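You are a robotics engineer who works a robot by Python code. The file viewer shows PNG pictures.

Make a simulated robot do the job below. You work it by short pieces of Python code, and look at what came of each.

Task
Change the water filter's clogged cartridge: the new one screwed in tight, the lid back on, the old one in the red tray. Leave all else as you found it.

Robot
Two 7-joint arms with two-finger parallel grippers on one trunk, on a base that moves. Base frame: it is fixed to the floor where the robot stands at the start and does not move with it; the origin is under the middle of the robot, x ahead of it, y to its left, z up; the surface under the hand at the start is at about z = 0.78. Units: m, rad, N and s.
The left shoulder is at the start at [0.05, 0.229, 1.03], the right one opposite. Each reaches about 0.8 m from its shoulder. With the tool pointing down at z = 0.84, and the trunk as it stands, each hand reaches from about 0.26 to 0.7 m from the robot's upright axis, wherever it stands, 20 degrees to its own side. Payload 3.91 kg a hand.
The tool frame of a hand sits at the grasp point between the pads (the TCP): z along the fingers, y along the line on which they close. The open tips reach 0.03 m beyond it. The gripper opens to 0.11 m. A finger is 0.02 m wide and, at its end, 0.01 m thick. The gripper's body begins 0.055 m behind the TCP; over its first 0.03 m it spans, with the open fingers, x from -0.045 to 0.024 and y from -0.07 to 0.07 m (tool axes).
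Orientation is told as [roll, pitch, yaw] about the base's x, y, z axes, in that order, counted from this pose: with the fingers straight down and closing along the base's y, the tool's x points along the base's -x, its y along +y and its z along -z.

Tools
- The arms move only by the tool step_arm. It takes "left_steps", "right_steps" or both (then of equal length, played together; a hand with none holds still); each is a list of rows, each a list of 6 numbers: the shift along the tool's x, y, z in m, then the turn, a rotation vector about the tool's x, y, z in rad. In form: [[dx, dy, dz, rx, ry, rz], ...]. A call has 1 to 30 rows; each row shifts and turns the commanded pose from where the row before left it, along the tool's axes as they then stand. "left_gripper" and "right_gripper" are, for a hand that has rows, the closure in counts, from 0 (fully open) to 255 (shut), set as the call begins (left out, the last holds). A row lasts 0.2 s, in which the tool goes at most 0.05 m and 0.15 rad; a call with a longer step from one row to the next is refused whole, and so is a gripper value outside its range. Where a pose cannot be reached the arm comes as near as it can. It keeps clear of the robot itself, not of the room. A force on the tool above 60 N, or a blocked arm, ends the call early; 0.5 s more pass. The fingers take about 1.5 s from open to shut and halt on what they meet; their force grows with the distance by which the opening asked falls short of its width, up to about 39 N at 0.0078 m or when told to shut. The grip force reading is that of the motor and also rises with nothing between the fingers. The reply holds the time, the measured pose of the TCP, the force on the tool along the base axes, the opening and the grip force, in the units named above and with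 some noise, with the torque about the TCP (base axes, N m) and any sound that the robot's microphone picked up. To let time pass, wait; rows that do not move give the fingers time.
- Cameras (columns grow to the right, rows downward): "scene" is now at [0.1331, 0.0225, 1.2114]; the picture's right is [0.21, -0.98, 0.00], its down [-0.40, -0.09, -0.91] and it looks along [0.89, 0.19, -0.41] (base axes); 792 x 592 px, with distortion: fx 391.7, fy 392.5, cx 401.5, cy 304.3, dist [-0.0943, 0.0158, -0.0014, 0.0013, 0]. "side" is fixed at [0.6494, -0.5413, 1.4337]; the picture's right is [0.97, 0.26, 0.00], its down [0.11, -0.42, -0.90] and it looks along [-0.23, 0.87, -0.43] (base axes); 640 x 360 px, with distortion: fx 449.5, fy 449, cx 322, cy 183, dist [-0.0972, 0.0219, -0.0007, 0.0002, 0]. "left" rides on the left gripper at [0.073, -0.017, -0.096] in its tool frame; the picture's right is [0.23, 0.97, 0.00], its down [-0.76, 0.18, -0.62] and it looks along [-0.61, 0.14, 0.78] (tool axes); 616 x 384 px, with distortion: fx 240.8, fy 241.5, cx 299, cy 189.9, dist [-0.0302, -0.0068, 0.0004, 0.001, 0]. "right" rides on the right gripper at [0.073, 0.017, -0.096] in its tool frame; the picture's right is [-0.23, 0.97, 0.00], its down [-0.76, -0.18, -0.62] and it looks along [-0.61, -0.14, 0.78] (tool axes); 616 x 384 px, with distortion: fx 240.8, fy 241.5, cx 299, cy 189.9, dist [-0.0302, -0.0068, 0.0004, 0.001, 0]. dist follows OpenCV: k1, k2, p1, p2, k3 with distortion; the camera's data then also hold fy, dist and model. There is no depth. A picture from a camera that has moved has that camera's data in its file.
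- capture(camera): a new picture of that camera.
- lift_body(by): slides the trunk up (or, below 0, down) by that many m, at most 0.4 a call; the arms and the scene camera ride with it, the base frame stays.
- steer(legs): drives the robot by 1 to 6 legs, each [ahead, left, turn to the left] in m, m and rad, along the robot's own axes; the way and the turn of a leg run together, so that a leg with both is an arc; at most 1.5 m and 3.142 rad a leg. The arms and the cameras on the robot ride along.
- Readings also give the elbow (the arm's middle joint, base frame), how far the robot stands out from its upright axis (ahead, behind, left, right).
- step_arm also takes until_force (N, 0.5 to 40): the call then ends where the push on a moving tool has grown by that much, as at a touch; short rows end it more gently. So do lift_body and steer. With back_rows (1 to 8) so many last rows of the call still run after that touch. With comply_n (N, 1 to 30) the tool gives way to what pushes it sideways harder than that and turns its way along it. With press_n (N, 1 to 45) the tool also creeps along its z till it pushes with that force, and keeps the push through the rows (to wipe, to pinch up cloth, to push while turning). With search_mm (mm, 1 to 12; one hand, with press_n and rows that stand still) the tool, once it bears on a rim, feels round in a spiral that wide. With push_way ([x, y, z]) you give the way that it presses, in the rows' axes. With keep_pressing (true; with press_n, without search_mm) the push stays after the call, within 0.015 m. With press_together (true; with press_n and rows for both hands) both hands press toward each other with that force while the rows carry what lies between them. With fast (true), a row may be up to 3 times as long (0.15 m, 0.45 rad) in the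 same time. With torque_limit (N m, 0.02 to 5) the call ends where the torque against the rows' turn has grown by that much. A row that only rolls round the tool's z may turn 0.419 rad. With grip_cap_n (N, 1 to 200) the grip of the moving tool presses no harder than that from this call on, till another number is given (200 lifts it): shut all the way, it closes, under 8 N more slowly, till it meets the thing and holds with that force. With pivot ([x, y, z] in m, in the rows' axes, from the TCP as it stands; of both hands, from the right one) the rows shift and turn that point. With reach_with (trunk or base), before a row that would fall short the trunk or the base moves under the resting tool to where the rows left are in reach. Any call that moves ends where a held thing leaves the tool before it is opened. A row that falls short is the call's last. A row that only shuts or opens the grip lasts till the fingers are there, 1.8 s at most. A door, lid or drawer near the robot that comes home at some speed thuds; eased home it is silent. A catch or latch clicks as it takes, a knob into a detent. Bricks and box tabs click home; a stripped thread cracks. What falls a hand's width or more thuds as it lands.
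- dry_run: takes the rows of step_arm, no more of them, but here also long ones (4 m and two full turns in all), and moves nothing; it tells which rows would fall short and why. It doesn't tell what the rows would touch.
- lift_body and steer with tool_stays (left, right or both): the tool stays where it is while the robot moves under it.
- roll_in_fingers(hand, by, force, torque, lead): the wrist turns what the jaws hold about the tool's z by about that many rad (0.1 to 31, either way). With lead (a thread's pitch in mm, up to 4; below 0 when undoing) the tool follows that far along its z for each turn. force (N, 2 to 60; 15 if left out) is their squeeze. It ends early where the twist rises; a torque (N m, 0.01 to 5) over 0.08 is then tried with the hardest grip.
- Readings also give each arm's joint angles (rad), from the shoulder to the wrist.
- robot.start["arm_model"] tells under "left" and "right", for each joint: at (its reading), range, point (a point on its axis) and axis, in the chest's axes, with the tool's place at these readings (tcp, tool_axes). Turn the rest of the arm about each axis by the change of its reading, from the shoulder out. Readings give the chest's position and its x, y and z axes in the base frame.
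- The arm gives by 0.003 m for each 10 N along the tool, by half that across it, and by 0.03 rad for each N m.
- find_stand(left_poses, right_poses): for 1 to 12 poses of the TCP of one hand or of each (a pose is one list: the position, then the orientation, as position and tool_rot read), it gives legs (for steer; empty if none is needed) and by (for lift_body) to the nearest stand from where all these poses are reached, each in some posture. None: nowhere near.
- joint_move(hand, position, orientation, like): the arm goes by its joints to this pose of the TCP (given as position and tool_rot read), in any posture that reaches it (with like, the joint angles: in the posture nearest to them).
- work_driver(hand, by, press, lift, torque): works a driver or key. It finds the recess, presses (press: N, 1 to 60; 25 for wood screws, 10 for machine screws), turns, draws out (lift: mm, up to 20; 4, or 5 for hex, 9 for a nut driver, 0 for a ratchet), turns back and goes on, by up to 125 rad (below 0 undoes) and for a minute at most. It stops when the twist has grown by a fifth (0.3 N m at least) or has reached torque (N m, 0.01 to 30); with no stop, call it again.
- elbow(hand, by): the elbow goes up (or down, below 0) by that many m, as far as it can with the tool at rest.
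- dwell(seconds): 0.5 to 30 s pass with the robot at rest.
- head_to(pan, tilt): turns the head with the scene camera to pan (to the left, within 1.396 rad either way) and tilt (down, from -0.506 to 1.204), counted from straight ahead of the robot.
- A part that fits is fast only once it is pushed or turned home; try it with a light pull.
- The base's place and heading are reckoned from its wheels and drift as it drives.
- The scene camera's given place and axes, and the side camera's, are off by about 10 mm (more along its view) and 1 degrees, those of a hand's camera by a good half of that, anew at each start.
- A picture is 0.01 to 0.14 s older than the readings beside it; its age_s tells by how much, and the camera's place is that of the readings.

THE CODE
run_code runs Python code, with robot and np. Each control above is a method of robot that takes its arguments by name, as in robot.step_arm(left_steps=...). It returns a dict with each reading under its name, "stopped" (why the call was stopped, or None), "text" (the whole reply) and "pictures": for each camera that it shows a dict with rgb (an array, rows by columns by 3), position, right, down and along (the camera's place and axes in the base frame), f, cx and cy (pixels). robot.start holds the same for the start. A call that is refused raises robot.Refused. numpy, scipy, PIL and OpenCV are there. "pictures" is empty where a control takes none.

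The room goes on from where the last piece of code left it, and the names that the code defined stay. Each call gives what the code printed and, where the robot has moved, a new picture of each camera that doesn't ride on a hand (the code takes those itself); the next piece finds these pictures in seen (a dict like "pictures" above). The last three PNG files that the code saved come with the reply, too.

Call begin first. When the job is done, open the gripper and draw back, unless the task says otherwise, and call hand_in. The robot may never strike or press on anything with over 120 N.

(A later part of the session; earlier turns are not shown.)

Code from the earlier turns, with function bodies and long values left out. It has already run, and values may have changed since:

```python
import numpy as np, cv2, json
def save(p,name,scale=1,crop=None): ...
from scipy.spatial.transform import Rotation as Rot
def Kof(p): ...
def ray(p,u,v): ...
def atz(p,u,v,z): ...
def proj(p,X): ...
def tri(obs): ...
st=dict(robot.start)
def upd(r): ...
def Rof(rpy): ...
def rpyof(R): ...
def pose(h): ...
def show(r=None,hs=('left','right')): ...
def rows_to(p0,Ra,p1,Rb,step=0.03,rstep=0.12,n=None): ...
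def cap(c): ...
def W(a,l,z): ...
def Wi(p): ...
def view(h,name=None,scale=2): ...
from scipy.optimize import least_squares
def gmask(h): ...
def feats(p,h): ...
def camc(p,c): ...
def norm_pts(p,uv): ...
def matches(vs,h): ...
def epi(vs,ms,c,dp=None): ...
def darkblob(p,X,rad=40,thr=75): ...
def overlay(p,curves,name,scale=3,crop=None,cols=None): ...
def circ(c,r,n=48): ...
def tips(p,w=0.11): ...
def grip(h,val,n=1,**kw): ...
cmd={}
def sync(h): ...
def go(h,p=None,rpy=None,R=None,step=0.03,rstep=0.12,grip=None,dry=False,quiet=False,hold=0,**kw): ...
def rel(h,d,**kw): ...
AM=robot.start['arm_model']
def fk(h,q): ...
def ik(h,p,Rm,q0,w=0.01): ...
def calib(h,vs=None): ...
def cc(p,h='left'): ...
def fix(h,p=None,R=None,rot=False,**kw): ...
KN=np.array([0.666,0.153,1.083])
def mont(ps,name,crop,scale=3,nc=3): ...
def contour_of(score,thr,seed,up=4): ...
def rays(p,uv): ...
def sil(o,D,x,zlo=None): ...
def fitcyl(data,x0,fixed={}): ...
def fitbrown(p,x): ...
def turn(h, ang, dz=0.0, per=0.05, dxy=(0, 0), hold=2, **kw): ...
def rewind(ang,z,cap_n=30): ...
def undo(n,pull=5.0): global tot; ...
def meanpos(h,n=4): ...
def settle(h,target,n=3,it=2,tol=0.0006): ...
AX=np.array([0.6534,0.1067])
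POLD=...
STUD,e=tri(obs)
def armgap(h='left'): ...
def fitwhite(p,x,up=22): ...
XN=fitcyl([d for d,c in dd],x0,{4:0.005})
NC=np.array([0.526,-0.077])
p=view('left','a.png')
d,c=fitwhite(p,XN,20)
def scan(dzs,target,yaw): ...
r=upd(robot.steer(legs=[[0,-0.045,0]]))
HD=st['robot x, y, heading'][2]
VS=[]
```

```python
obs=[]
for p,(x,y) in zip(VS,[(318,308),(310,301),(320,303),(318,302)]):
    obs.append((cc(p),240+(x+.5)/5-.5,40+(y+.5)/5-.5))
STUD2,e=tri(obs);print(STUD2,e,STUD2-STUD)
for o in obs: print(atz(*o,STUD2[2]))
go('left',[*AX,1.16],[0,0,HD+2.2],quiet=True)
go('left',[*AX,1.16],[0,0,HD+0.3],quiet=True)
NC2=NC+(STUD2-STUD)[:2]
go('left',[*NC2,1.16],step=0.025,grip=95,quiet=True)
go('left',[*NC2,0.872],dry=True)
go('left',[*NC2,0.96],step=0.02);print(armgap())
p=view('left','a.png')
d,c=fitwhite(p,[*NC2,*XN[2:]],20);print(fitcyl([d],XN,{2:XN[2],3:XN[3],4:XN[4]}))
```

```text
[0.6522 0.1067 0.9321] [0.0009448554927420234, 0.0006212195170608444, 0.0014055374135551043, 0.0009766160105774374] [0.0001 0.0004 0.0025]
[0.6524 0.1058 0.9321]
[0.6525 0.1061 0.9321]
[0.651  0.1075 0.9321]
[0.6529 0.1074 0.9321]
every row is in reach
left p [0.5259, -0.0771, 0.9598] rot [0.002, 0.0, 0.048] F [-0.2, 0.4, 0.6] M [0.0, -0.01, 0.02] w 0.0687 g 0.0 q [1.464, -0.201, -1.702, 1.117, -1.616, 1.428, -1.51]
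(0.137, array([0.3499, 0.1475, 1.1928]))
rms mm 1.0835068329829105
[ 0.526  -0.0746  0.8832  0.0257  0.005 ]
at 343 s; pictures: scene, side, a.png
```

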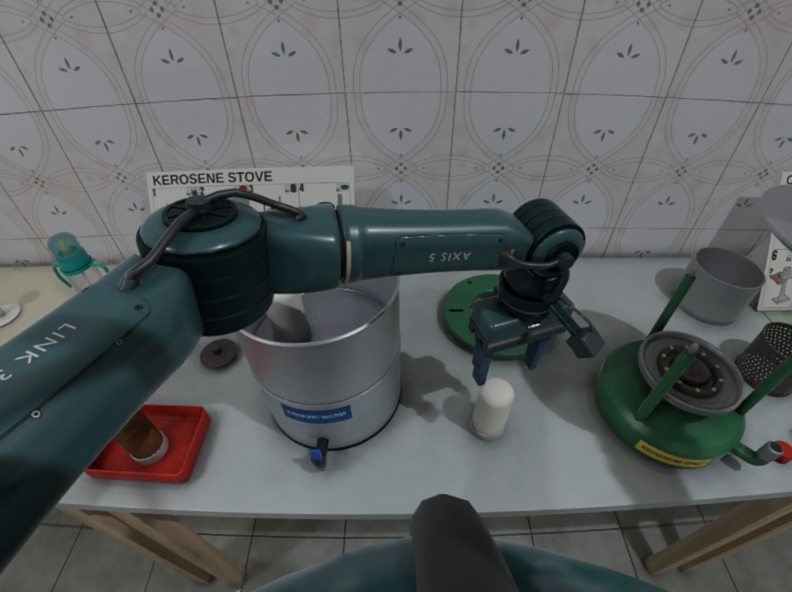

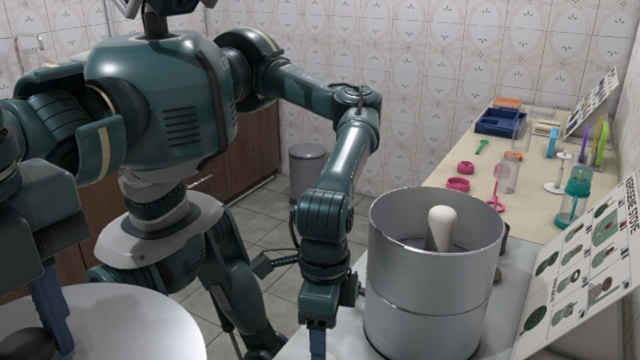

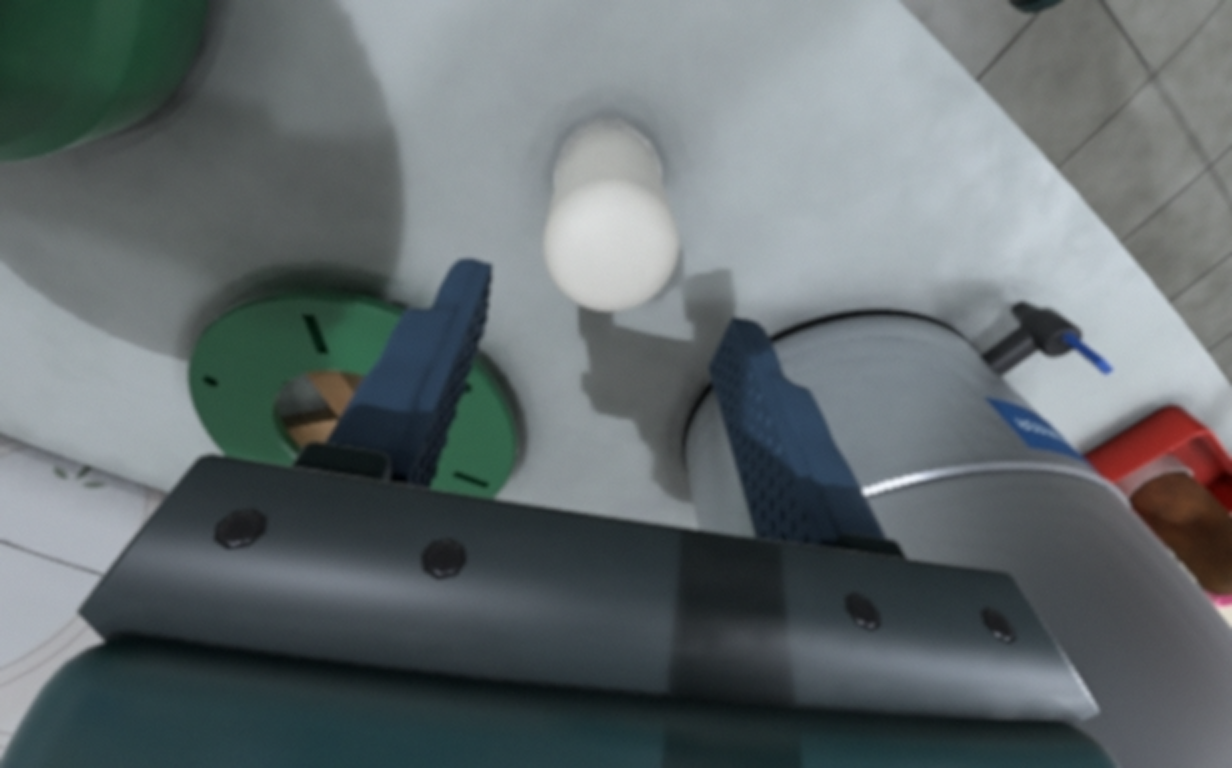

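```python
r=upd(robot.elbow(hand='left',by=0.04));show(r,('left',));print(armgap())
NC2=np.array([0.526,-0.076])
go('left',[*NC2,0.91],step=0.005,until_force=4);print(armgap())
scan([0],[*NC2,0.872],0.046)
```

```text
left p [0.5261, -0.0772, 0.9598] rot [0.001, 0.0, 0.048] F [-0.4, 0.4, 0.1] M [-0.01, 0.02, -0.01] w 0.0687 g 0.0 q [1.587, -0.229, -1.888, 1.114, -1.412, 1.292, -1.517]
(0.156, array([0.3481, 0.1391, 1.2301]))
left p [0.5259, -0.0767, 0.911] rot [0.002, 0.0, 0.048] F [0.0, 0.3, -0.5] M [0.01, 0.0, -0.01] w 0.0687 g 0.0 q [1.492, -0.251, -1.944, 1.056, -1.461, 1.227, -1.532]
(0.122, array([0.3446, 0.1329, 1.2008]))
0 [(-2.3, -0.383, 0.12, 1.219), (-2.0, -0.284, 0.101, 1.178), (-1.8, -0.246, 0.088, 1.147), (-1.6, -0.23, 0.078, 1.117), (-1.4, -0.239, 0.076, 1.089), (-1.2, -0.27, 0.083, 1.064)]
at 347 s; pictures: scene, side
```

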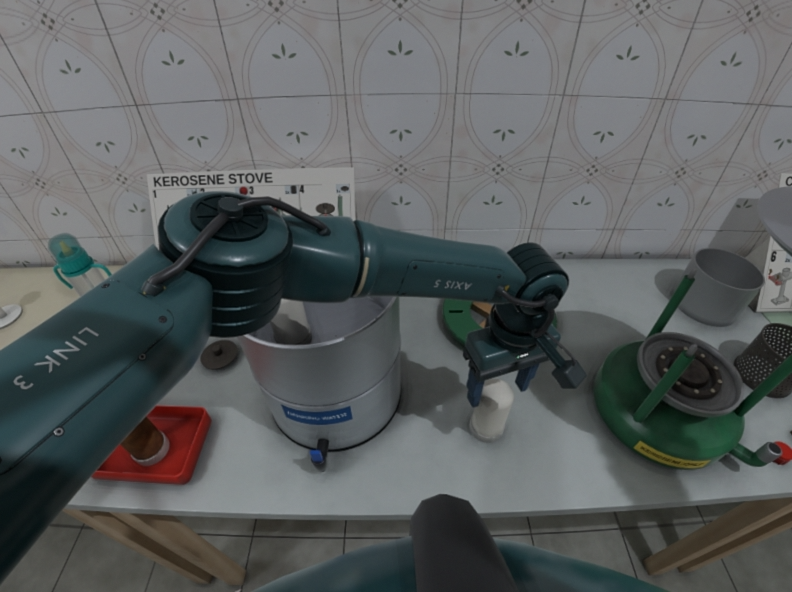

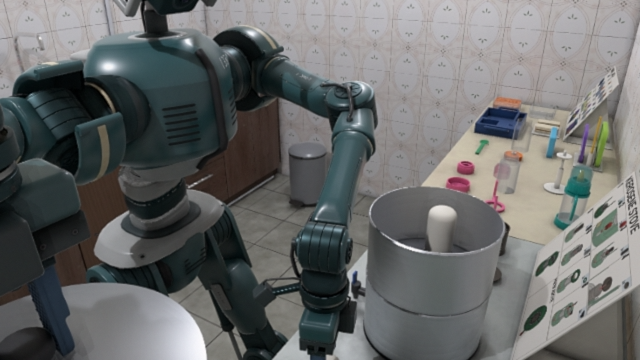

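```python
go('left',[*NC2,0.872],step=0.005,until_force=4);print(armgap())
p=view('left')
grip('left',255,1,grip_cap_n=10)
r=upd(robot.dwell(seconds=0.5));show(r,('left',))
grip('left',255,2,grip_cap_n=30)
r=upd(robot.dwell(seconds=0.5));show(r,('left',))
NEWPOSE=pose('left')
PNEW=view('left')
mont([POLD,p,PNEW],'a.png',(230,60,380,270),4,3)
```

```text
left p [0.5252, -0.0754, 0.8733] rot [0.003, 0.0, 0.05] F [0.2, 0.5, 0.3] M [0.0, 0.01, 0.0] w 0.0687 g 0.1 q [1.41, -0.279, -1.986, 0.979, -1.494, 1.18, -1.56]
(0.101, array([0.3383, 0.1251, 1.1764]))
left p [0.5255, -0.0753, 0.8732] rot [0.005, 0.0, 0.051] F [-1.0, 0.3, 0.3] M [-0.02, -0.05, 0.01] w 0.0511 g 11.7 q [1.408, -0.279, -1.986, 0.976, -1.492, 1.182, -1.562]
left p [0.5255, -0.0753, 0.8732] rot [0.005, 0.0, 0.051] F [0.2, 1.0, 0.3] M [0.02, -0.01, 0.02] w 0.0511 g 10.7 q [1.408, -0.279, -1.986, 0.976, -1.492, 1.182, -1.562]
left p [0.5255, -0.0753, 0.8732] rot [0.005, 0.0, 0.051] F [0.5, 0.7, 0.0] M [0.01, 0.02, 0.05] w 0.0509 g 26.7 q [1.408, -0.279, -1.986, 0.976, -1.492, 1.182, -1.562]
left p [0.5255, -0.0753, 0.8732] rot [0.005, 0.0, 0.051] F [-0.8, 0.6, 0.2] M [0.03, -0.04, -0.02] w 0.0508 g 27.0 q [1.408, -0.279, -1.986, 0.976, -1.492, 1.182, -1.562]
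at 353 s; pictures: scene, side, a.png
```

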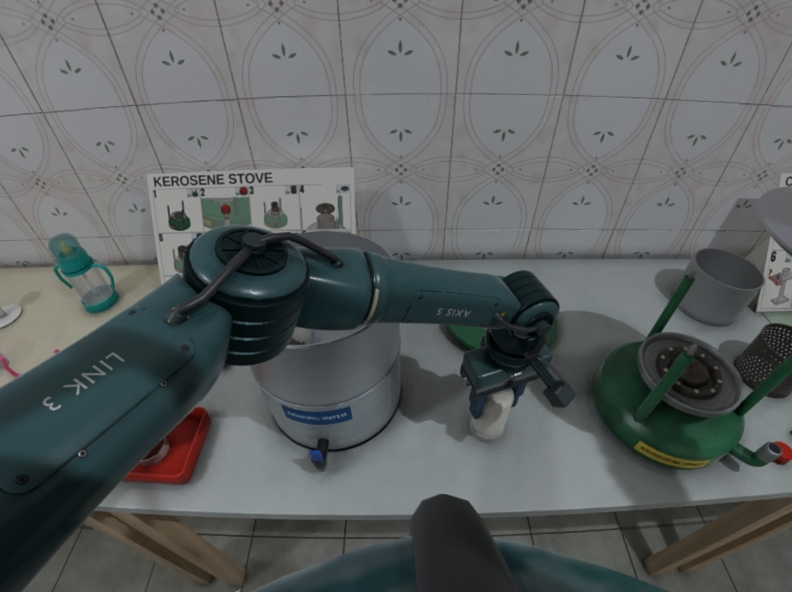

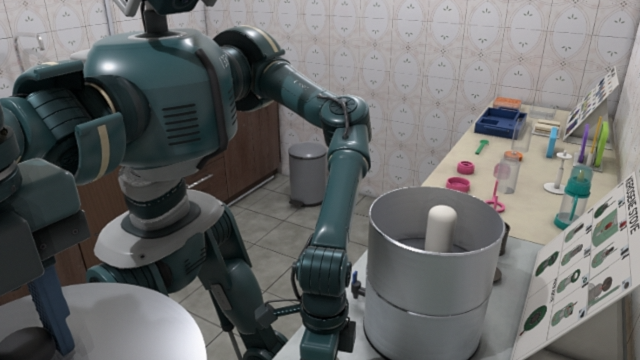

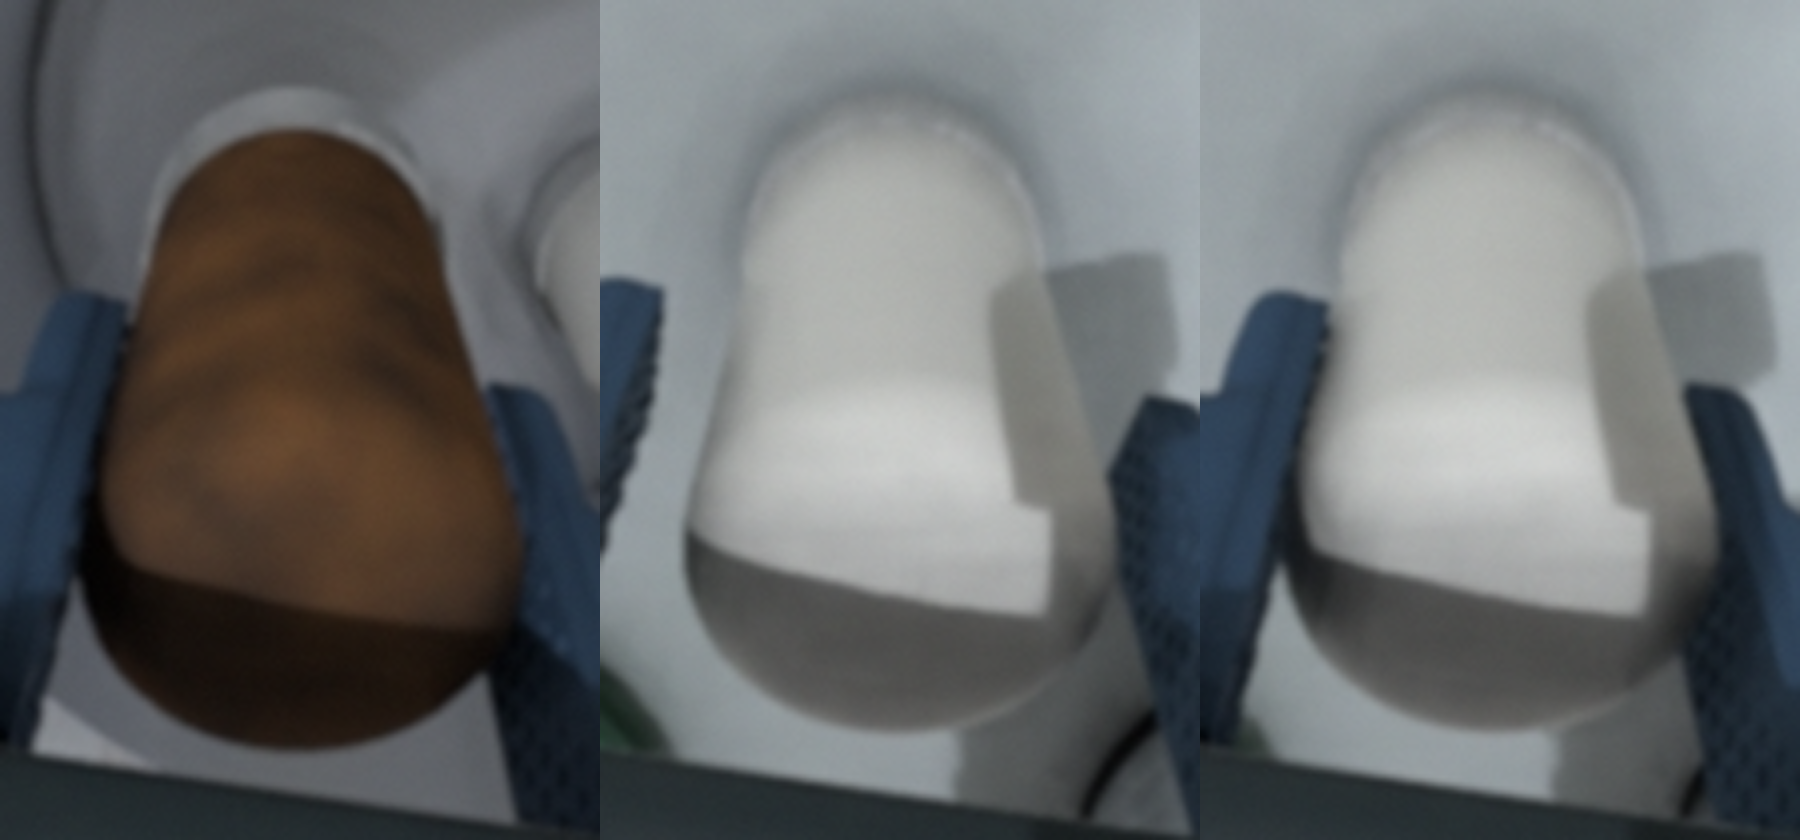

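```python
rel('left',[0,0,0.02],step=0.004,until_force=8)
go('left',[*NC2,1.21],step=0.025)
AX=np.array([0.6527,0.1068])
go('left',[*AX,1.21],[0,0,HD],step=0.025)
P2=view('left')
go('left',[*AX,1.12],step=0.015,until_force=4)
P3=view('left')
mont([POLD,P2,P3],'a.png',(250,65,360,160),6,3)
```

```text
left p [0.526, -0.0763, 0.8923] rot [0.005, 0.0, 0.051] F [-0.1, 0.2, -2.4] M [0.03, -0.01, -0.01] w 0.0508 g 26.5 q [1.478, -0.272, -1.99, 1.023, -1.438, 1.192, -1.546]
left p [0.524, -0.0771, 1.2091] rot [0.004, 0.0, 0.049] F [0.7, -0.6, -2.9] M [0.01, 0.02, -0.01] w 0.0508 g 26.4 q [1.998, -0.23, -1.597, 0.981, -1.154, 1.702, -1.602]
left p [0.6524, 0.1089, 1.2102] rot [-0.001, 0.001, -0.255] F [-0.1, 0.4, -1.5] M [0.01, -0.02, -0.01] w 0.0508 g 27.3 q [1.946, 0.318, -1.611, 1.251, -1.253, 1.751, -2.18]
left p [0.6524, 0.1076, 1.121] rot [-0.001, 0.001, -0.253] F [-0.9, -0.5, -1.8] M [0.0, 0.01, 0.02] w 0.0508 g 26.6 q [1.829, 0.36, -1.693, 1.381, -1.326, 1.585, -2.128]
at 365 s; pictures: scene, side, a.png
```

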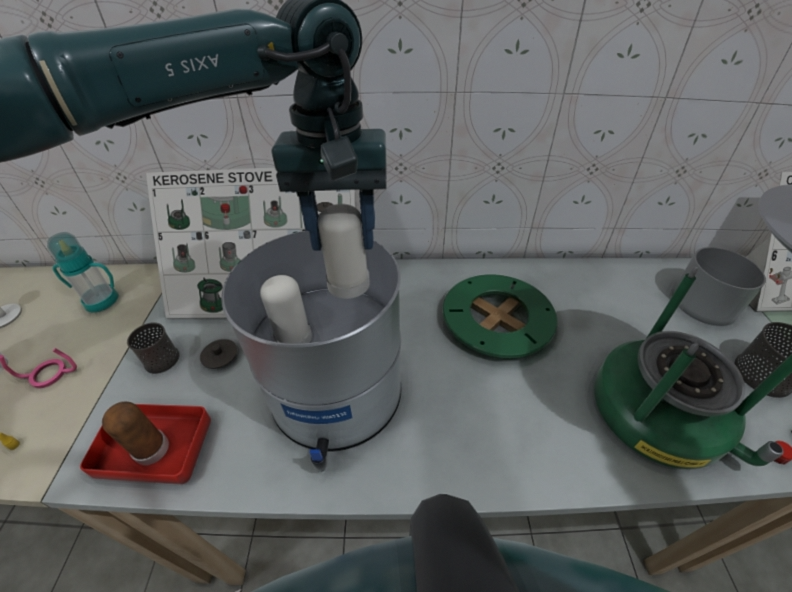

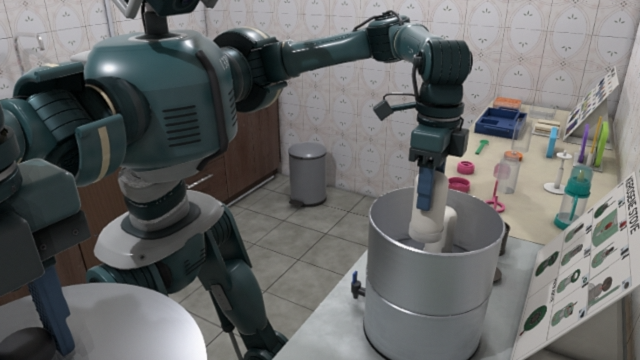

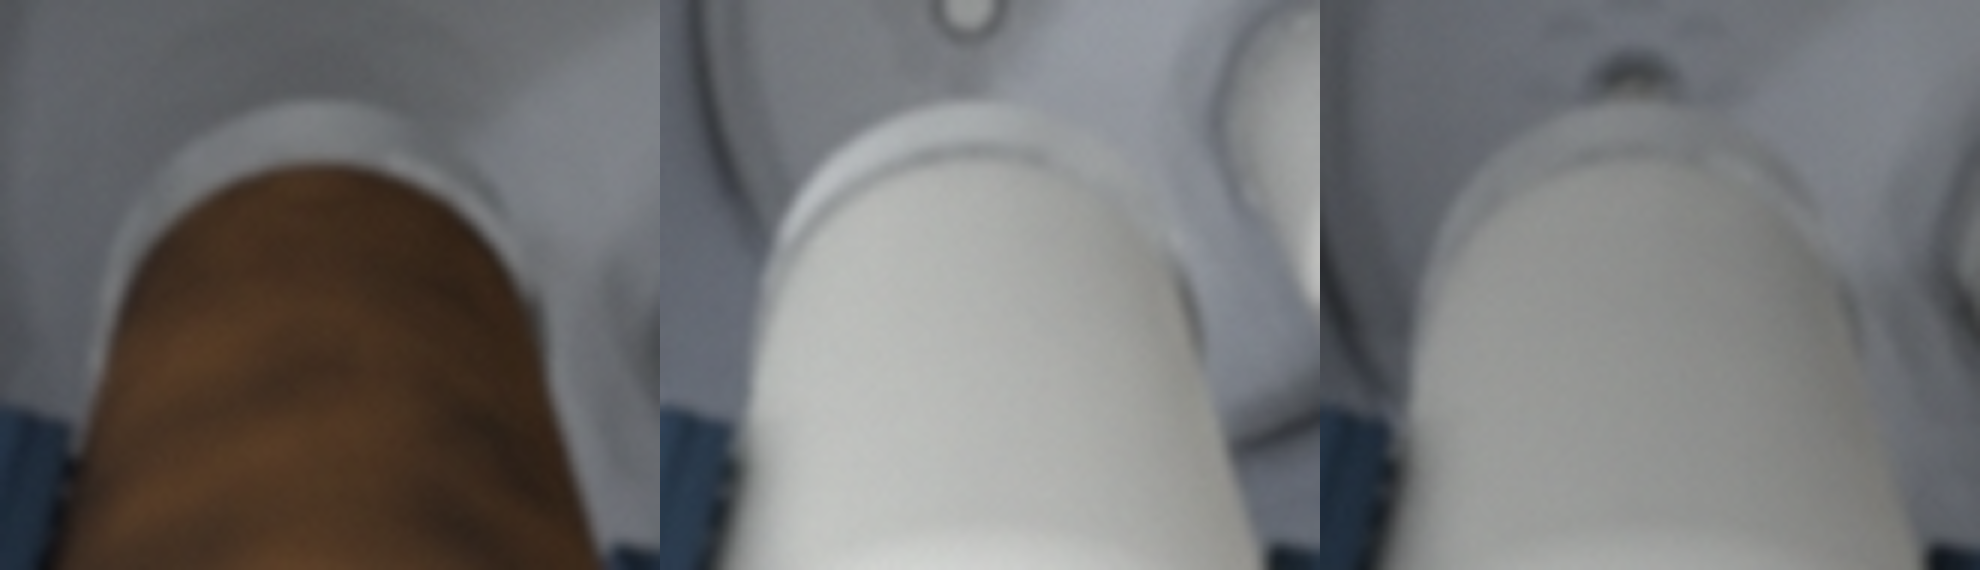

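```python
turn('left',2.3,per=0.14,hold=0,until_force=5)
turn('left',2.3,per=0.14,until_force=5)
go('left',[*AX,1.04],step=0.005,until_force=4)
m,s=meanpos('left',4);print(m,s,st['left_tool_rot'])
```

```text
p [0.6529, 0.1077, 1.1208] rot [0.001, -0.001, 2.041] F [0.5, 0.4, -2.4] M [0.01, -0.01, 0.05] w 0.0508 q7 0.133 []
p [0.6515, 0.107, 1.1211] rot [-0.002, -0.002, -1.938] F [0.1, -0.7, -2.7] M [0.01, 0.02, 0.0] w 0.0508 q7 2.342 []
left p [0.6512, 0.1072, 1.0405] rot [-0.001, -0.002, -1.938] F [-0.4, -0.1, -2.1] M [-0.01, 0.01, -0.02] w 0.0508 g 27.1 q [1.991, 0.244, -2.213, 1.421, -1.04, 1.155, 2.384]
[0.6514 0.1072 1.0405] [0. 0. 0.] [-0.001, -0.002, -1.938]
at 378 s; pictures: scene, side
```

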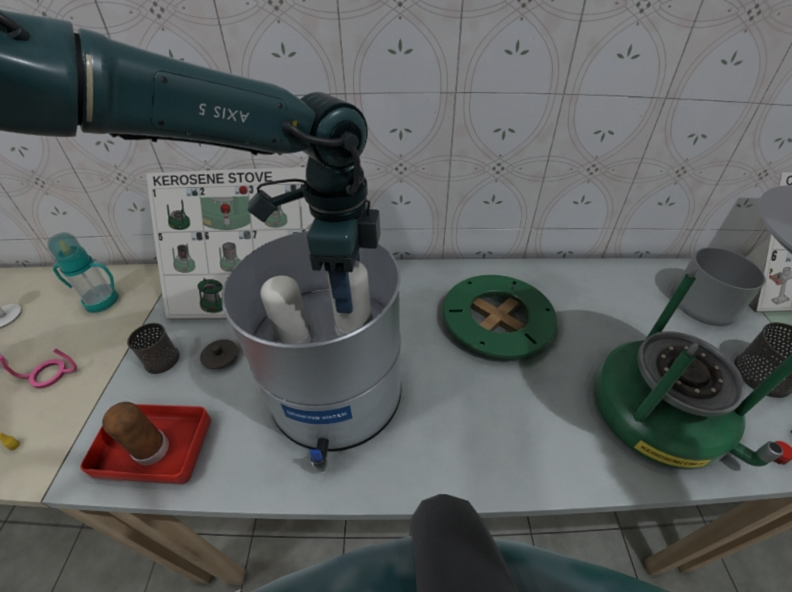

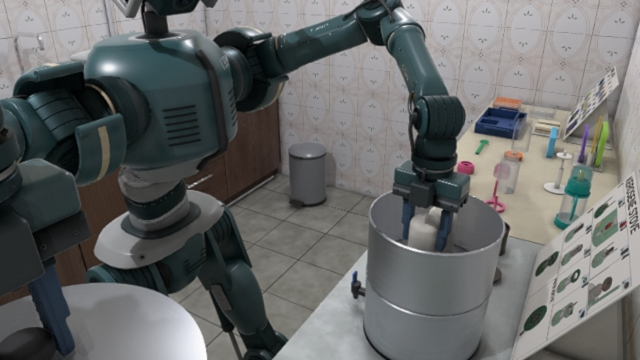

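```python
rel('left',[0.0014,-0.0003,-0.008],step=0.002,until_force=4,hold=0)
r=rel('left',[0,0,-0.024],step=0.001,until_force=4)
r=upd(robot.dwell(seconds=0.6));show(r,('left',))
```

```text
left p [0.6543, 0.1072, 1.0337] rot [-0.001, -0.002, -1.938] F [-0.6, 0.2, -2.5] M [-0.02, 0.0, 0.02] w 0.0508 g 25.8 q [1.974, 0.239, -2.218, 1.41, -1.047, 1.143, 2.381]
STOPPED: stopped in row 17 (left hand): the force on the tool changed by as much as was asked; the commanded pose now lies on the row's line, as far along as the tool got
left p [0.6542, 0.1066, 1.0161] rot [0.001, -0.002, -1.938] F [-2.8, -0.1, -2.4] M [-0.04, -0.07, -0.05] w 0.0508 g 26.5 q [1.948, 0.232, -2.231, 1.408, -1.065, 1.115, 2.389]
left p [0.6542, 0.1066, 1.0161] rot [0.001, -0.002, -1.938] F [-1.2, 1.3, -2.9] M [-0.02, -0.07, 0.0] w 0.0508 g 26.0 q [1.948, 0.232, -2.231, 1.408, -1.065, 1.115, 2.389]
at 384 s; pictures: scene, side
```

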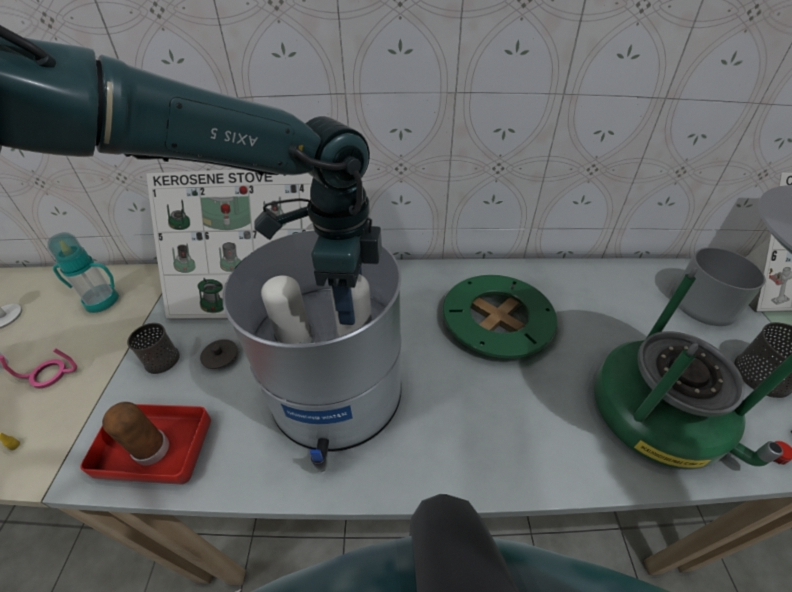

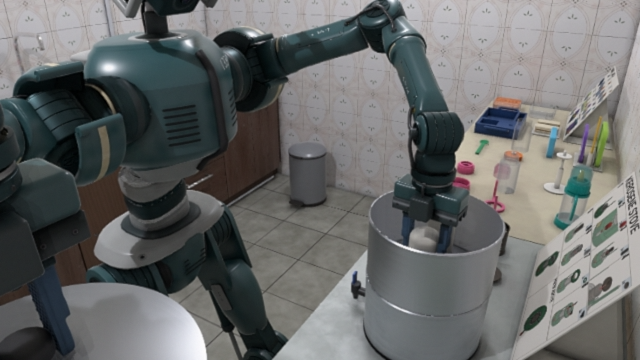

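```python
rel('left',[-0.0007,0.0001,-0.0012],hold=3)
tin=0
def doup(n,push=2.0,tl=0.25,ang=0.47):
    global tin
    for i in range(n):
        F=np.array(st['left_force'])
        if st['left_joint angles'][6]-ang<-2.85: break
        dz=-0.00015*ang/0.47+np.clip((F[2]-push)*0.00022,-0.001,0.0005)
        y0=st['left_tool_rot'][2]
        r=turn('left',-ang,dz=dz,per=0.08,dxy=np.clip(F[:2]*0.0001,-0.0005,0.0005),hold=3,torque_limit=tl)
        tin+=-((st['left_tool_rot'][2]-y0+np.pi)%(2*np.pi)-np.pi)
        if r['stopped'] or np.linalg.norm(st['left_force'])>15 or abs(st['left_moment'][2])>0.15: break
    print('turned in',tin)
doup(10)
p=view('left','a.png')
```

```text
left p [0.6542, 0.1066, 1.0161] rot [0.001, -0.002, -1.938] F [-1.4, -1.9, -1.3] M [-0.02, -0.01, 0.0] w 0.0508 g 26.7 q [1.946, 0.232, -2.231, 1.408, -1.065, 1.114, 2.388]
p [0.6545, 0.1064, 1.016] rot [0.002, -0.002, -2.407] F [2.9, -4.1, -0.1] M [0.08, 0.09, 0.06] w 0.0508 q7 1.946 []
p [0.6549, 0.1067, 1.0162] rot [0.001, -0.002, -2.878] F [0.4, -3.4, 0.2] M [0.06, -0.02, 0.05] w 0.0508 q7 1.491 []
p [0.6549, 0.1062, 1.016] rot [0.002, -0.002, 2.936] F [1.4, -3.7, 2.1] M [0.05, 0.02, 0.05] w 0.0508 q7 1.033 []
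p [0.654, 0.1043, 1.0161] rot [0.0, -0.001, 2.466] F [0.7, -3.0, 4.3] M [0.05, 0.07, 0.01] w 0.0508 q7 0.574 []
p [0.6536, 0.104, 1.016] rot [0.0, -0.002, 1.997] F [1.4, -3.9, -0.7] M [0.08, 0.0, 0.04] w 0.0508 q7 0.117 []
p [0.6541, 0.105, 1.0168] rot [-0.001, -0.002, 1.521] F [-1.7, -1.9, 1.2] M [0.01, 0.0, 0.05] w 0.0508 q7 -0.353 []
p [0.6537, 0.1051, 1.0167] rot [-0.001, -0.001, 1.056] F [-0.7, -2.7, 3.5] M [0.02, -0.02, 0.03] w 0.0508 q7 -0.808 []
p [0.6526, 0.1048, 1.0168] rot [0.001, 0.0, 0.585] F [-2.6, -2.2, 2.9] M [0.01, -0.03, 0.03] w 0.0508 q7 -1.278 []
p [0.6524, 0.1052, 1.0166] rot [-0.001, -0.002, 0.113] F [-2.7, 0.0, 3.1] M [-0.06, -0.04, 0.03] w 0.0508 q7 -1.742 []
p [0.6523, 0.105, 1.0159] rot [0.0, -0.002, -0.36] F [-2.7, 0.0, 3.1] M [-0.08, -0.01, 0.02] w 0.0508 q7 -2.215 []
turned in 4.705185307179586
at 405 s; pictures: scene, side, a.png
```

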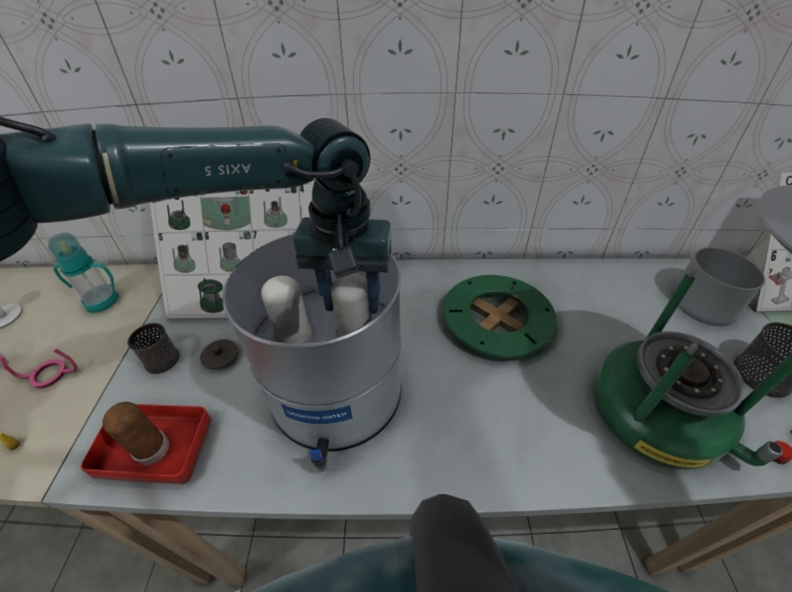

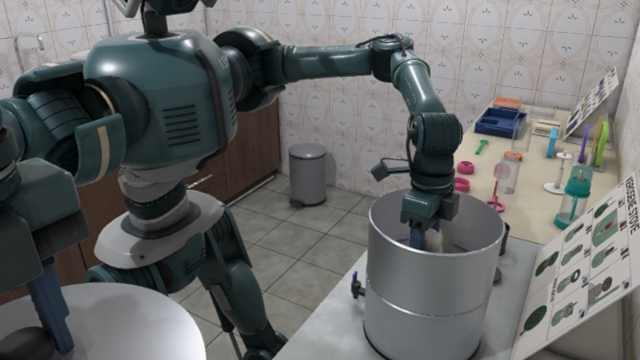

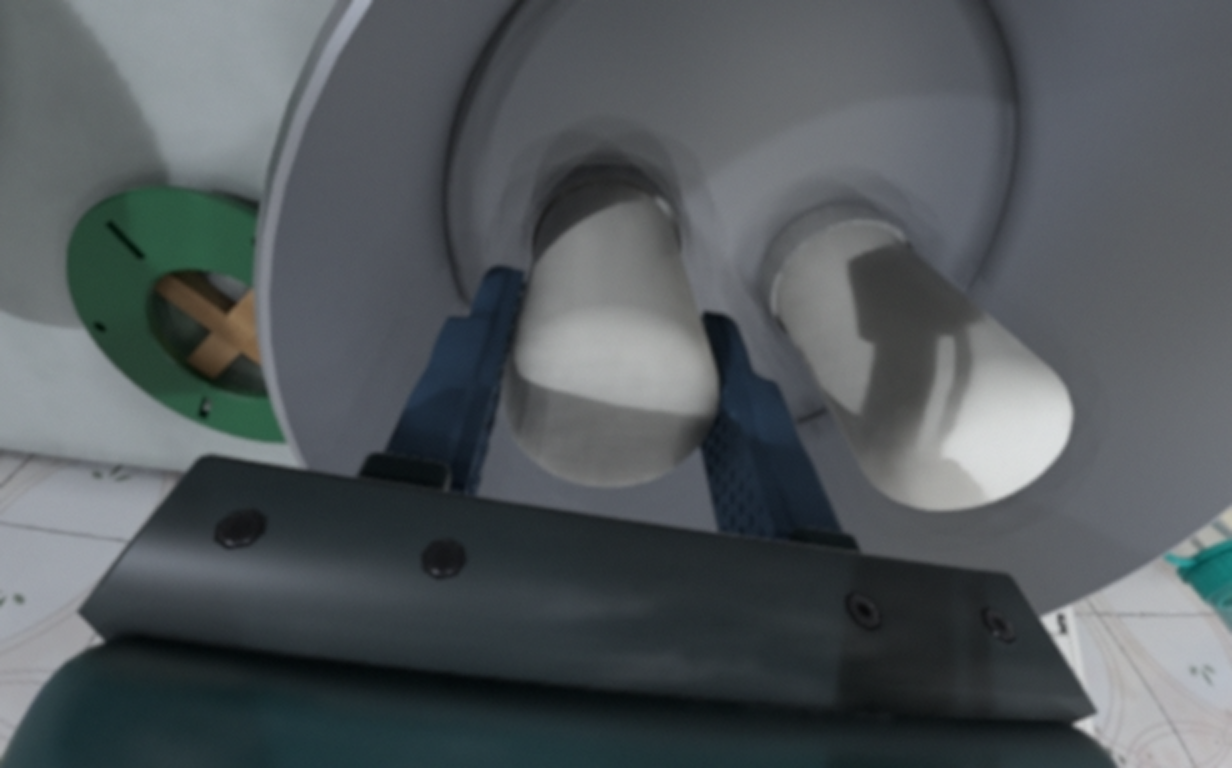

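```python
z_before=cmd['left'][0][2]
for i in range(6):
    rel('left',[0,0,0.0008],hold=3)
    if st['left_force'][2]<-6: break
print(z_before,cmd['left'][0])
```

```text
left p [0.6524, 0.105, 1.0159] rot [0.0, -0.002, -0.36] F [-3.2, -0.5, 0.8] M [-0.13, -0.03, 0.03] w 0.0508 g 26.5 q [1.702, 0.347, -1.843, 1.41, -1.41, 1.367, -2.215]
left p [0.6524, 0.105, 1.0159] rot [0.0, -0.002, -0.36] F [-3.3, -0.4, 0.1] M [-0.07, -0.03, 0.04] w 0.0508 g 26.5 q [1.702, 0.347, -1.843, 1.41, -1.41, 1.367, -2.215]
left p [0.6524, 0.105, 1.0159] rot [0.0, -0.002, -0.36] F [-2.1, -1.2, -0.3] M [-0.11, -0.04, 0.03] w 0.0508 g 26.3 q [1.702, 0.347, -1.843, 1.412, -1.41, 1.367, -2.215]
left p [0.6524, 0.105, 1.0159] rot [0.0, -0.002, -0.36] F [-3.0, 1.1, -2.6] M [-0.13, -0.08, 0.04] w 0.0508 g 26.3 q [1.702, 0.347, -1.843, 1.412, -1.41, 1.367, -2.215]
left p [0.6524, 0.105, 1.0159] rot [0.0, -0.002, -0.36] F [-2.6, 1.0, -3.6] M [-0.13, -0.11, 0.0] w 0.0508 g 26.0 q [1.703, 0.347, -1.843, 1.412, -1.41, 1.367, -2.213]
left p [0.6524, 0.105, 1.0159] rot [0.0, -0.002, -0.36] F [-2.2, 0.6, -4.5] M [-0.18, -0.11, 0.02] w 0.0508 g 26.5 q [1.703, 0.347, -1.843, 1.412, -1.41, 1.367, -2.215]
1.012338 [0.6532 0.1039 1.0171]
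at 410 s; pictures: scene, side
```

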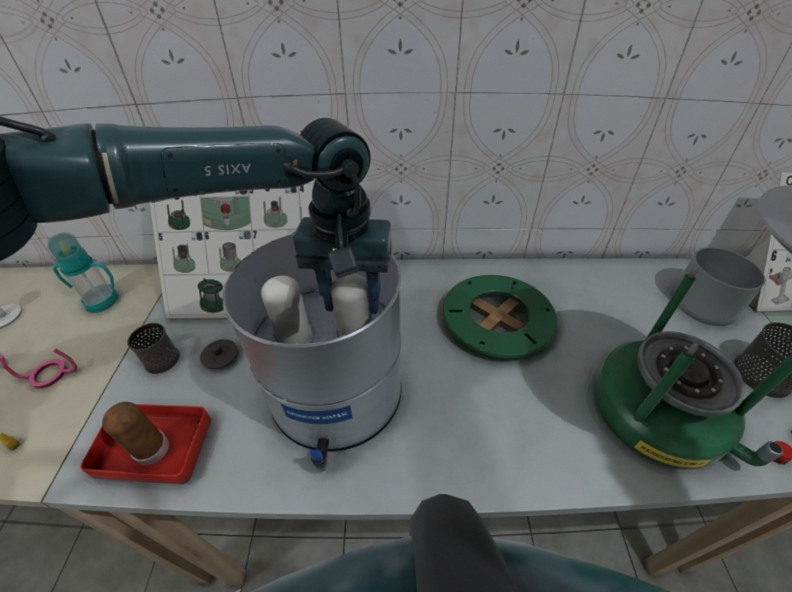

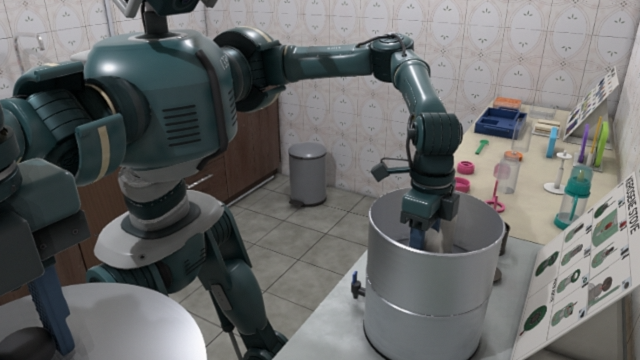

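```python
for i in range(3):
    rel('left',[0,0,0.0008],hold=3)
    if st['left_force'][2]<-6.5: break
held=st['left_force'][2]<-5 and st['left_position'][2]<1.018
print(held)
AX=np.array([0.6528,0.1058])
def regrip(ang,z,cap_n=30):
    rel('left',[0,0,float(np.clip(st['left_force'][2]*0.0005,-0.004,0.004))],quiet=True,hold=1)
    grip('left',108,2)
    go('left',[*AX,z],quiet=True)
    for i in range(2):
        r=turn('left',ang/2,per=0.14,hold=1,until_force=5)
        if r['stopped']: return False
    m,s=meanpos('left',2); rel('left',(np.array([*AX,z])-m)*0.6,quiet=True,hold=1)
    grip('left',255,1,grip_cap_n=cap_n)
    r=upd(robot.dwell(seconds=0.5));show(r,('left',)); return True
if held and regrip(4.75,1.0125): doup(10,push=1.0)
p=view('left','a.png')
```

```text
left p [0.6524, 0.105, 1.0159] rot [0.0, -0.002, -0.36] F [-2.7, 0.3, -6.7] M [-0.19, -0.11, -0.03] w 0.0508 g 26.9 q [1.703, 0.347, -1.843, 1.412, -1.41, 1.368, -2.213]
True
left p [0.6527, 0.1049, 1.0158] rot [0.0, -0.002, -0.36] F [0.8, 0.2, -0.2] M [0.03, 0.0, 0.02] w 0.0638 g 0.1 q [1.702, 0.347, -1.843, 1.41, -1.412, 1.368, -2.215]
p [0.6527, 0.1064, 1.0136] rot [-0.003, 0.002, 2.021] F [-0.5, 0.2, -0.3] M [0.02, 0.0, -0.02] w 0.0638 q7 0.152 []
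p [0.6531, 0.1071, 1.0146] rot [-0.002, -0.002, -1.892] F [0.4, 0.6, -0.8] M [0.01, -0.02, -0.01] w 0.0638 q7 2.463 []
left p [0.6534, 0.1059, 1.0131] rot [0.0, -0.002, -1.894] F [2.2, -0.8, 0.7] M [0.02, -0.06, -0.01] w 0.051 g 27.1 q [1.904, 0.251, -2.176, 1.407, -1.127, 1.143, 2.459]
left p [0.6534, 0.1059, 1.0131] rot [0.0, -0.002, -1.894] F [3.0, -0.7, 0.0] M [-0.01, 0.06, 0.01] w 0.051 g 26.6 q [1.904, 0.251, -2.176, 1.407, -1.127, 1.143, 2.461]
p [0.6534, 0.1059, 1.0129] rot [0.0, -0.001, -2.362] F [3.3, 0.4, 0.2] M [-0.01, 0.03, 0.04] w 0.051 q7 2.011 []
p [0.6535, 0.1058, 1.0128] rot [0.001, -0.001, -2.833] F [2.3, -2.5, 1.6] M [0.04, 0.02, -0.02] w 0.051 q7 1.553 []
p [0.6535, 0.1058, 1.0127] rot [0.0, 0.001, 2.977] F [2.1, -2.5, 2.0] M [0.01, 0.04, 0.0] w 0.051 q7 1.087 []
p [0.6535, 0.1057, 1.0126] rot [0.0, 0.0, 2.506] F [0.2, -3.4, 1.6] M [-0.03, 0.02, 0.03] w 0.051 q7 0.625 []
p [0.6533, 0.1052, 1.0123] rot [0.001, -0.003, 2.04] F [-0.8, 0.3, 2.5] M [-0.03, -0.02, 0.05] w 0.051 q7 0.166 []
p [0.6532, 0.1052, 1.0122] rot [-0.001, -0.001, 1.568] F [2.7, 0.4, 1.8] M [0.05, 0.06, 0.01] w 0.051 q7 -0.297 []
p [0.6532, 0.1052, 1.0121] rot [-0.001, -0.002, 1.096] F [0.1, 0.8, 2.4] M [-0.02, 0.02, 0.07] w 0.051 q7 -0.768 []
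p [0.6532, 0.1052, 1.0119] rot [0.0, 0.0, 0.631] F [-0.1, -2.3, 2.2] M [0.0, 0.03, 0.0] w 0.051 q7 -1.23 []
p [0.6532, 0.1053, 1.0118] rot [0.0, -0.003, 0.157] F [0.4, 0.2, 2.1] M [0.03, 0.05, 0.03] w 0.051 q7 -1.7 []
p [0.6531, 0.1055, 1.0118] rot [0.0, -0.001, -0.315] F [0.1, 0.3, -0.2] M [0.0, -0.01, 0.03] w 0.051 q7 -2.169 []
turned in 9.40937061435917
at 444 s; pictures: scene, side, a.png
```

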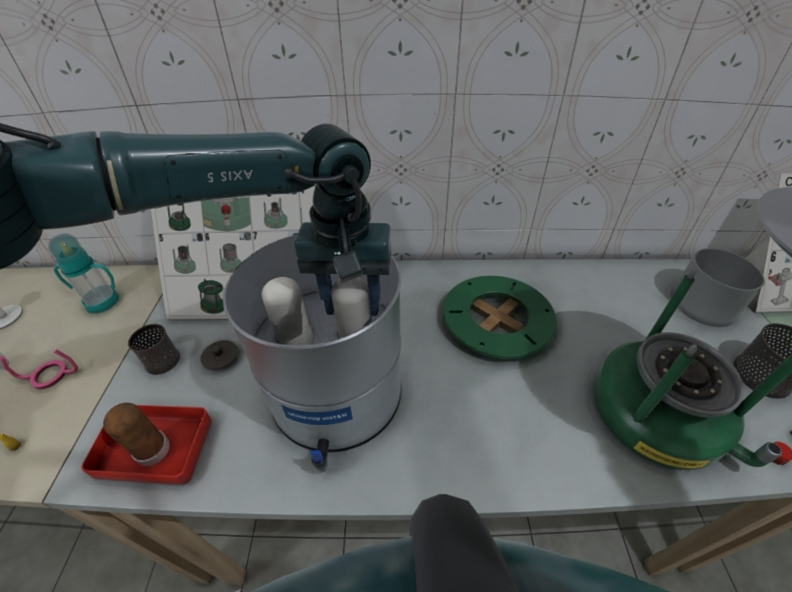

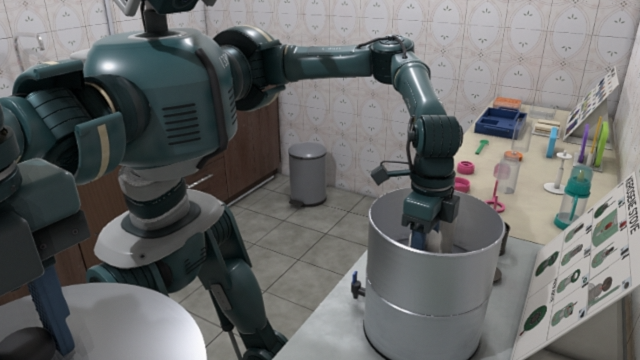

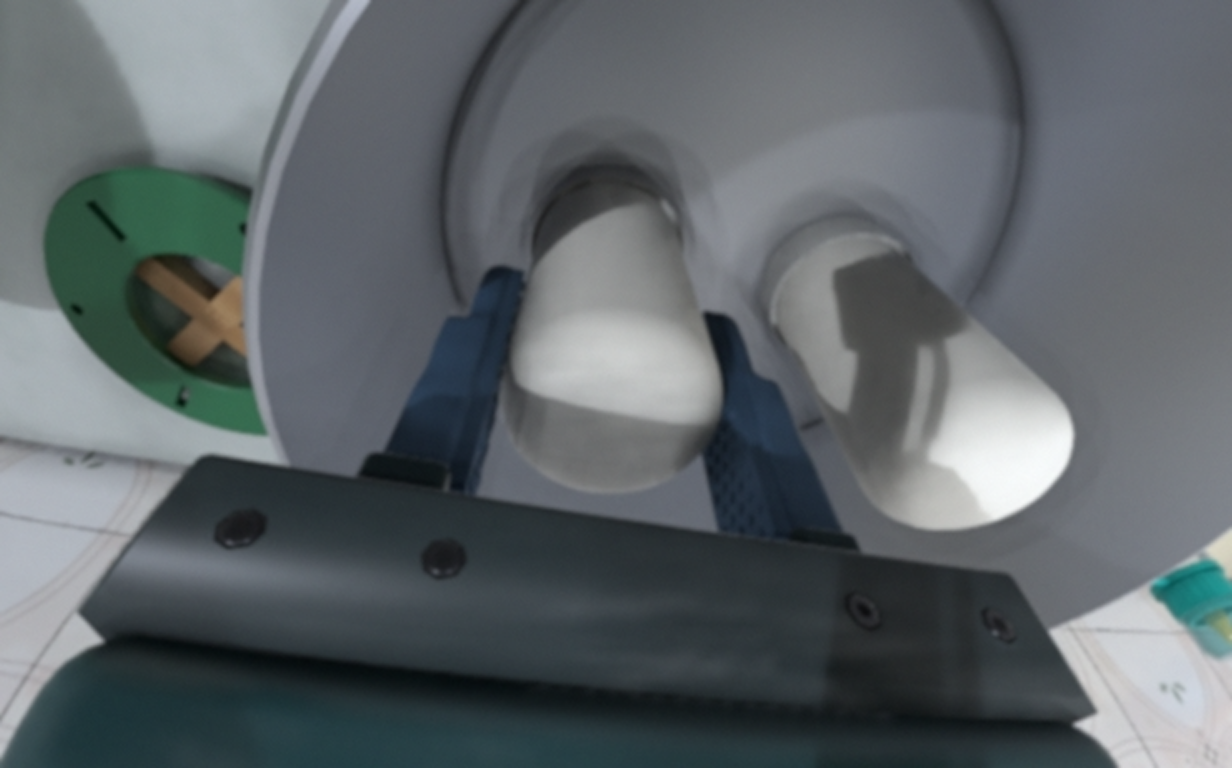

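```python
AX=np.array([0.6534,0.1054])
for k,z in enumerate((1.0115,1.0105)):
    if not regrip(4.7,z): break
    doup(10,push=1.0)
    if abs(st['left_moment'][2])>0.12 or st['left_joint angles'][6]>-1.9: break
p=view('left','a.png')
```

```text
left p [0.6532, 0.1054, 1.0117] rot [0.0, 0.0, -0.315] F [0.3, -0.1, 0.0] M [-0.01, 0.0, 0.02] w 0.063 g 0.1 q [1.682, 0.347, -1.834, 1.405, -1.429, 1.367, -2.169]
p [0.6528, 0.1062, 1.0126] rot [0.002, 0.003, 2.04] F [-0.2, 0.1, -0.6] M [0.0, 0.03, 0.02] w 0.063 q7 0.169 []
p [0.6527, 0.1067, 1.0128] rot [0.002, 0.002, -1.894] F [-0.3, 0.5, -0.7] M [-0.01, 0.03, 0.06] w 0.063 q7 2.47 []
left p [0.6535, 0.1051, 1.0115] rot [0.004, 0.002, -1.901] F [2.8, -1.4, -0.4] M [0.04, 0.02, 0.0] w 0.0508 g 26.5 q [1.899, 0.258, -2.166, 1.412, -1.145, 1.148, 2.466]
left p [0.6535, 0.105, 1.0115] rot [0.004, 0.002, -1.901] F [2.0, -1.5, -0.4] M [0.01, 0.04, 0.01] w 0.0508 g 26.3 q [1.899, 0.258, -2.166, 1.412, -1.145, 1.15, 2.466]
p [0.6537, 0.105, 1.0114] rot [0.002, 0.003, -2.365] F [4.5, -3.7, -0.2] M [0.07, 0.08, 0.01] w 0.0508 q7 2.011 []
p [0.6539, 0.1047, 1.0112] rot [0.003, 0.002, -2.83] F [1.9, 0.3, 2.1] M [-0.01, 0.04, 0.03] w 0.0508 q7 1.557 []
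p [0.6533, 0.1046, 1.0112] rot [0.004, 0.001, 2.974] F [2.9, -3.6, 2.0] M [0.05, 0.03, 0.03] w 0.0508 q7 1.089 []
p [0.6533, 0.1043, 1.0111] rot [0.003, 0.002, 2.501] F [-0.7, -2.3, 2.2] M [0.01, -0.02, -0.01] w 0.0508 q7 0.62 []
p [0.6531, 0.1041, 1.0109] rot [0.003, 0.003, 2.037] F [-1.1, -3.4, 1.1] M [0.01, -0.05, 0.02] w 0.0508 q7 0.161 []
p [0.6542, 0.1037, 1.0123] rot [0.002, 0.001, 1.565] F [-0.3, 0.5, 0.5] M [-0.01, -0.01, 0.0] w 0.0508 q7 -0.305 []
p [0.6539, 0.1038, 1.0122] rot [0.005, 0.002, 1.099] F [-2.1, -1.1, -1.0] M [-0.01, -0.06, 0.02] w 0.0508 q7 -0.77 []
p [0.6537, 0.104, 1.0121] rot [0.004, 0.002, 0.623] F [-1.3, -2.3, 2.7] M [0.08, 0.22, -0.01] w 0.0508 q7 -1.241 []
p [0.6518, 0.1051, 1.0099] rot [0.004, 0.001, 0.153] F [-2.8, -1.6, 1.1] M [-0.05, -0.08, 0.01] w 0.0508 q7 -1.707 []
p [0.6518, 0.1053, 1.0098] rot [0.003, 0.001, -0.32] F [-2.7, 0.1, -0.1] M [-0.06, -0.06, 0.02] w 0.0508 q7 -2.173 []
turned in 14.111555921538756
left p [0.6545, 0.1045, 1.0096] rot [0.006, 0.001, -0.309] F [1.0, -0.3, 0.2] M [-0.01, 0.03, 0.01] w 0.063 g 0.1 q [1.677, 0.344, -1.826, 1.398, -1.433, 1.377, -2.168]
p [0.6533, 0.1087, 1.0096] rot [0.003, 0.005, 2.041] F [0.6, 0.6, 0.0] M [-0.01, -0.04, -0.04] w 0.063 q7 0.168 []
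p [0.6533, 0.1082, 1.01] rot [0.002, 0.001, -1.895] F [-0.3, 0.8, 0.5] M [-0.05, 0.0, 0.0] w 0.063 q7 2.466 []
left p [0.653, 0.1073, 1.0109] rot [0.0, 0.002, -1.896] F [-0.7, 1.2, 0.6] M [-0.01, -0.02, -0.02] w 0.051 g 26.4 q [1.897, 0.257, -2.169, 1.405, -1.14, 1.152, 2.461]
left p [0.653, 0.1073, 1.0109] rot [0.0, 0.002, -1.896] F [-1.1, -0.4, -0.9] M [0.01, 0.03, 0.02] w 0.051 g 26.8 q [1.897, 0.257, -2.169, 1.405, -1.14, 1.152, 2.461]
p [0.6536, 0.1069, 1.0108] rot [0.0, 0.003, -2.365] F [1.5, 0.2, 4.0] M [0.04, 0.1, 0.03] w 0.051 q7 2.007 []
p [0.6549, 0.1053, 1.0099] rot [-0.002, 0.003, -2.839] F [2.7, -0.2, 2.6] M [-0.01, 0.04, 0.04] w 0.051 q7 1.548 []
p [0.6542, 0.1042, 1.0099] rot [-0.001, 0.006, 2.973] F [5.1, -3.6, 0.7] M [0.02, 0.02, 0.06] w 0.051 q7 1.086 []
p [0.6543, 0.1028, 1.0113] rot [0.002, 0.004, 2.506] F [2.8, -1.8, -0.1] M [0.04, 0.01, 0.04] w 0.051 q7 0.628 []
p [0.6538, 0.1023, 1.0111] rot [0.001, 0.004, 2.032] F [0.2, -5.0, 2.2] M [0.1, -0.03, 0.03] w 0.051 q7 0.161 []
p [0.6537, 0.1037, 1.0101] rot [0.001, 0.003, 1.563] F [-1.8, -2.4, 3.9] M [0.02, -0.03, 0.06] w 0.051 q7 -0.307 []
p [0.6524, 0.1035, 1.0098] rot [0.001, 0.003, 1.092] F [-1.5, -1.6, 1.7] M [0.02, -0.06, 0.05] w 0.051 q7 -0.77 []
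p [0.6519, 0.104, 1.0096] rot [0.001, 0.004, 0.619] F [-4.1, 0.4, -0.6] M [-0.06, -0.11, 0.02] w 0.051 q7 -1.241 []
p [0.6525, 0.1058, 1.0091] rot [-0.001, 0.003, 0.15] F [-4.2, 0.6, 1.3] M [-0.01, -0.08, 0.0] w 0.051 q7 -1.707 []
STOPPED stopped in row 6 (left hand): the torque grew by the amount asked; the commanded pose is now the measured one
p [0.6525, 0.1058, 1.0089] rot [0.001, 0.005, -0.25] F [0.0, 1.0, 0.8] M [-0.04, 0.05, -0.18] w 0.051 q7 -2.1 []
turned in 18.748741228718345
at 508 s; pictures: scene, side, a.png
```

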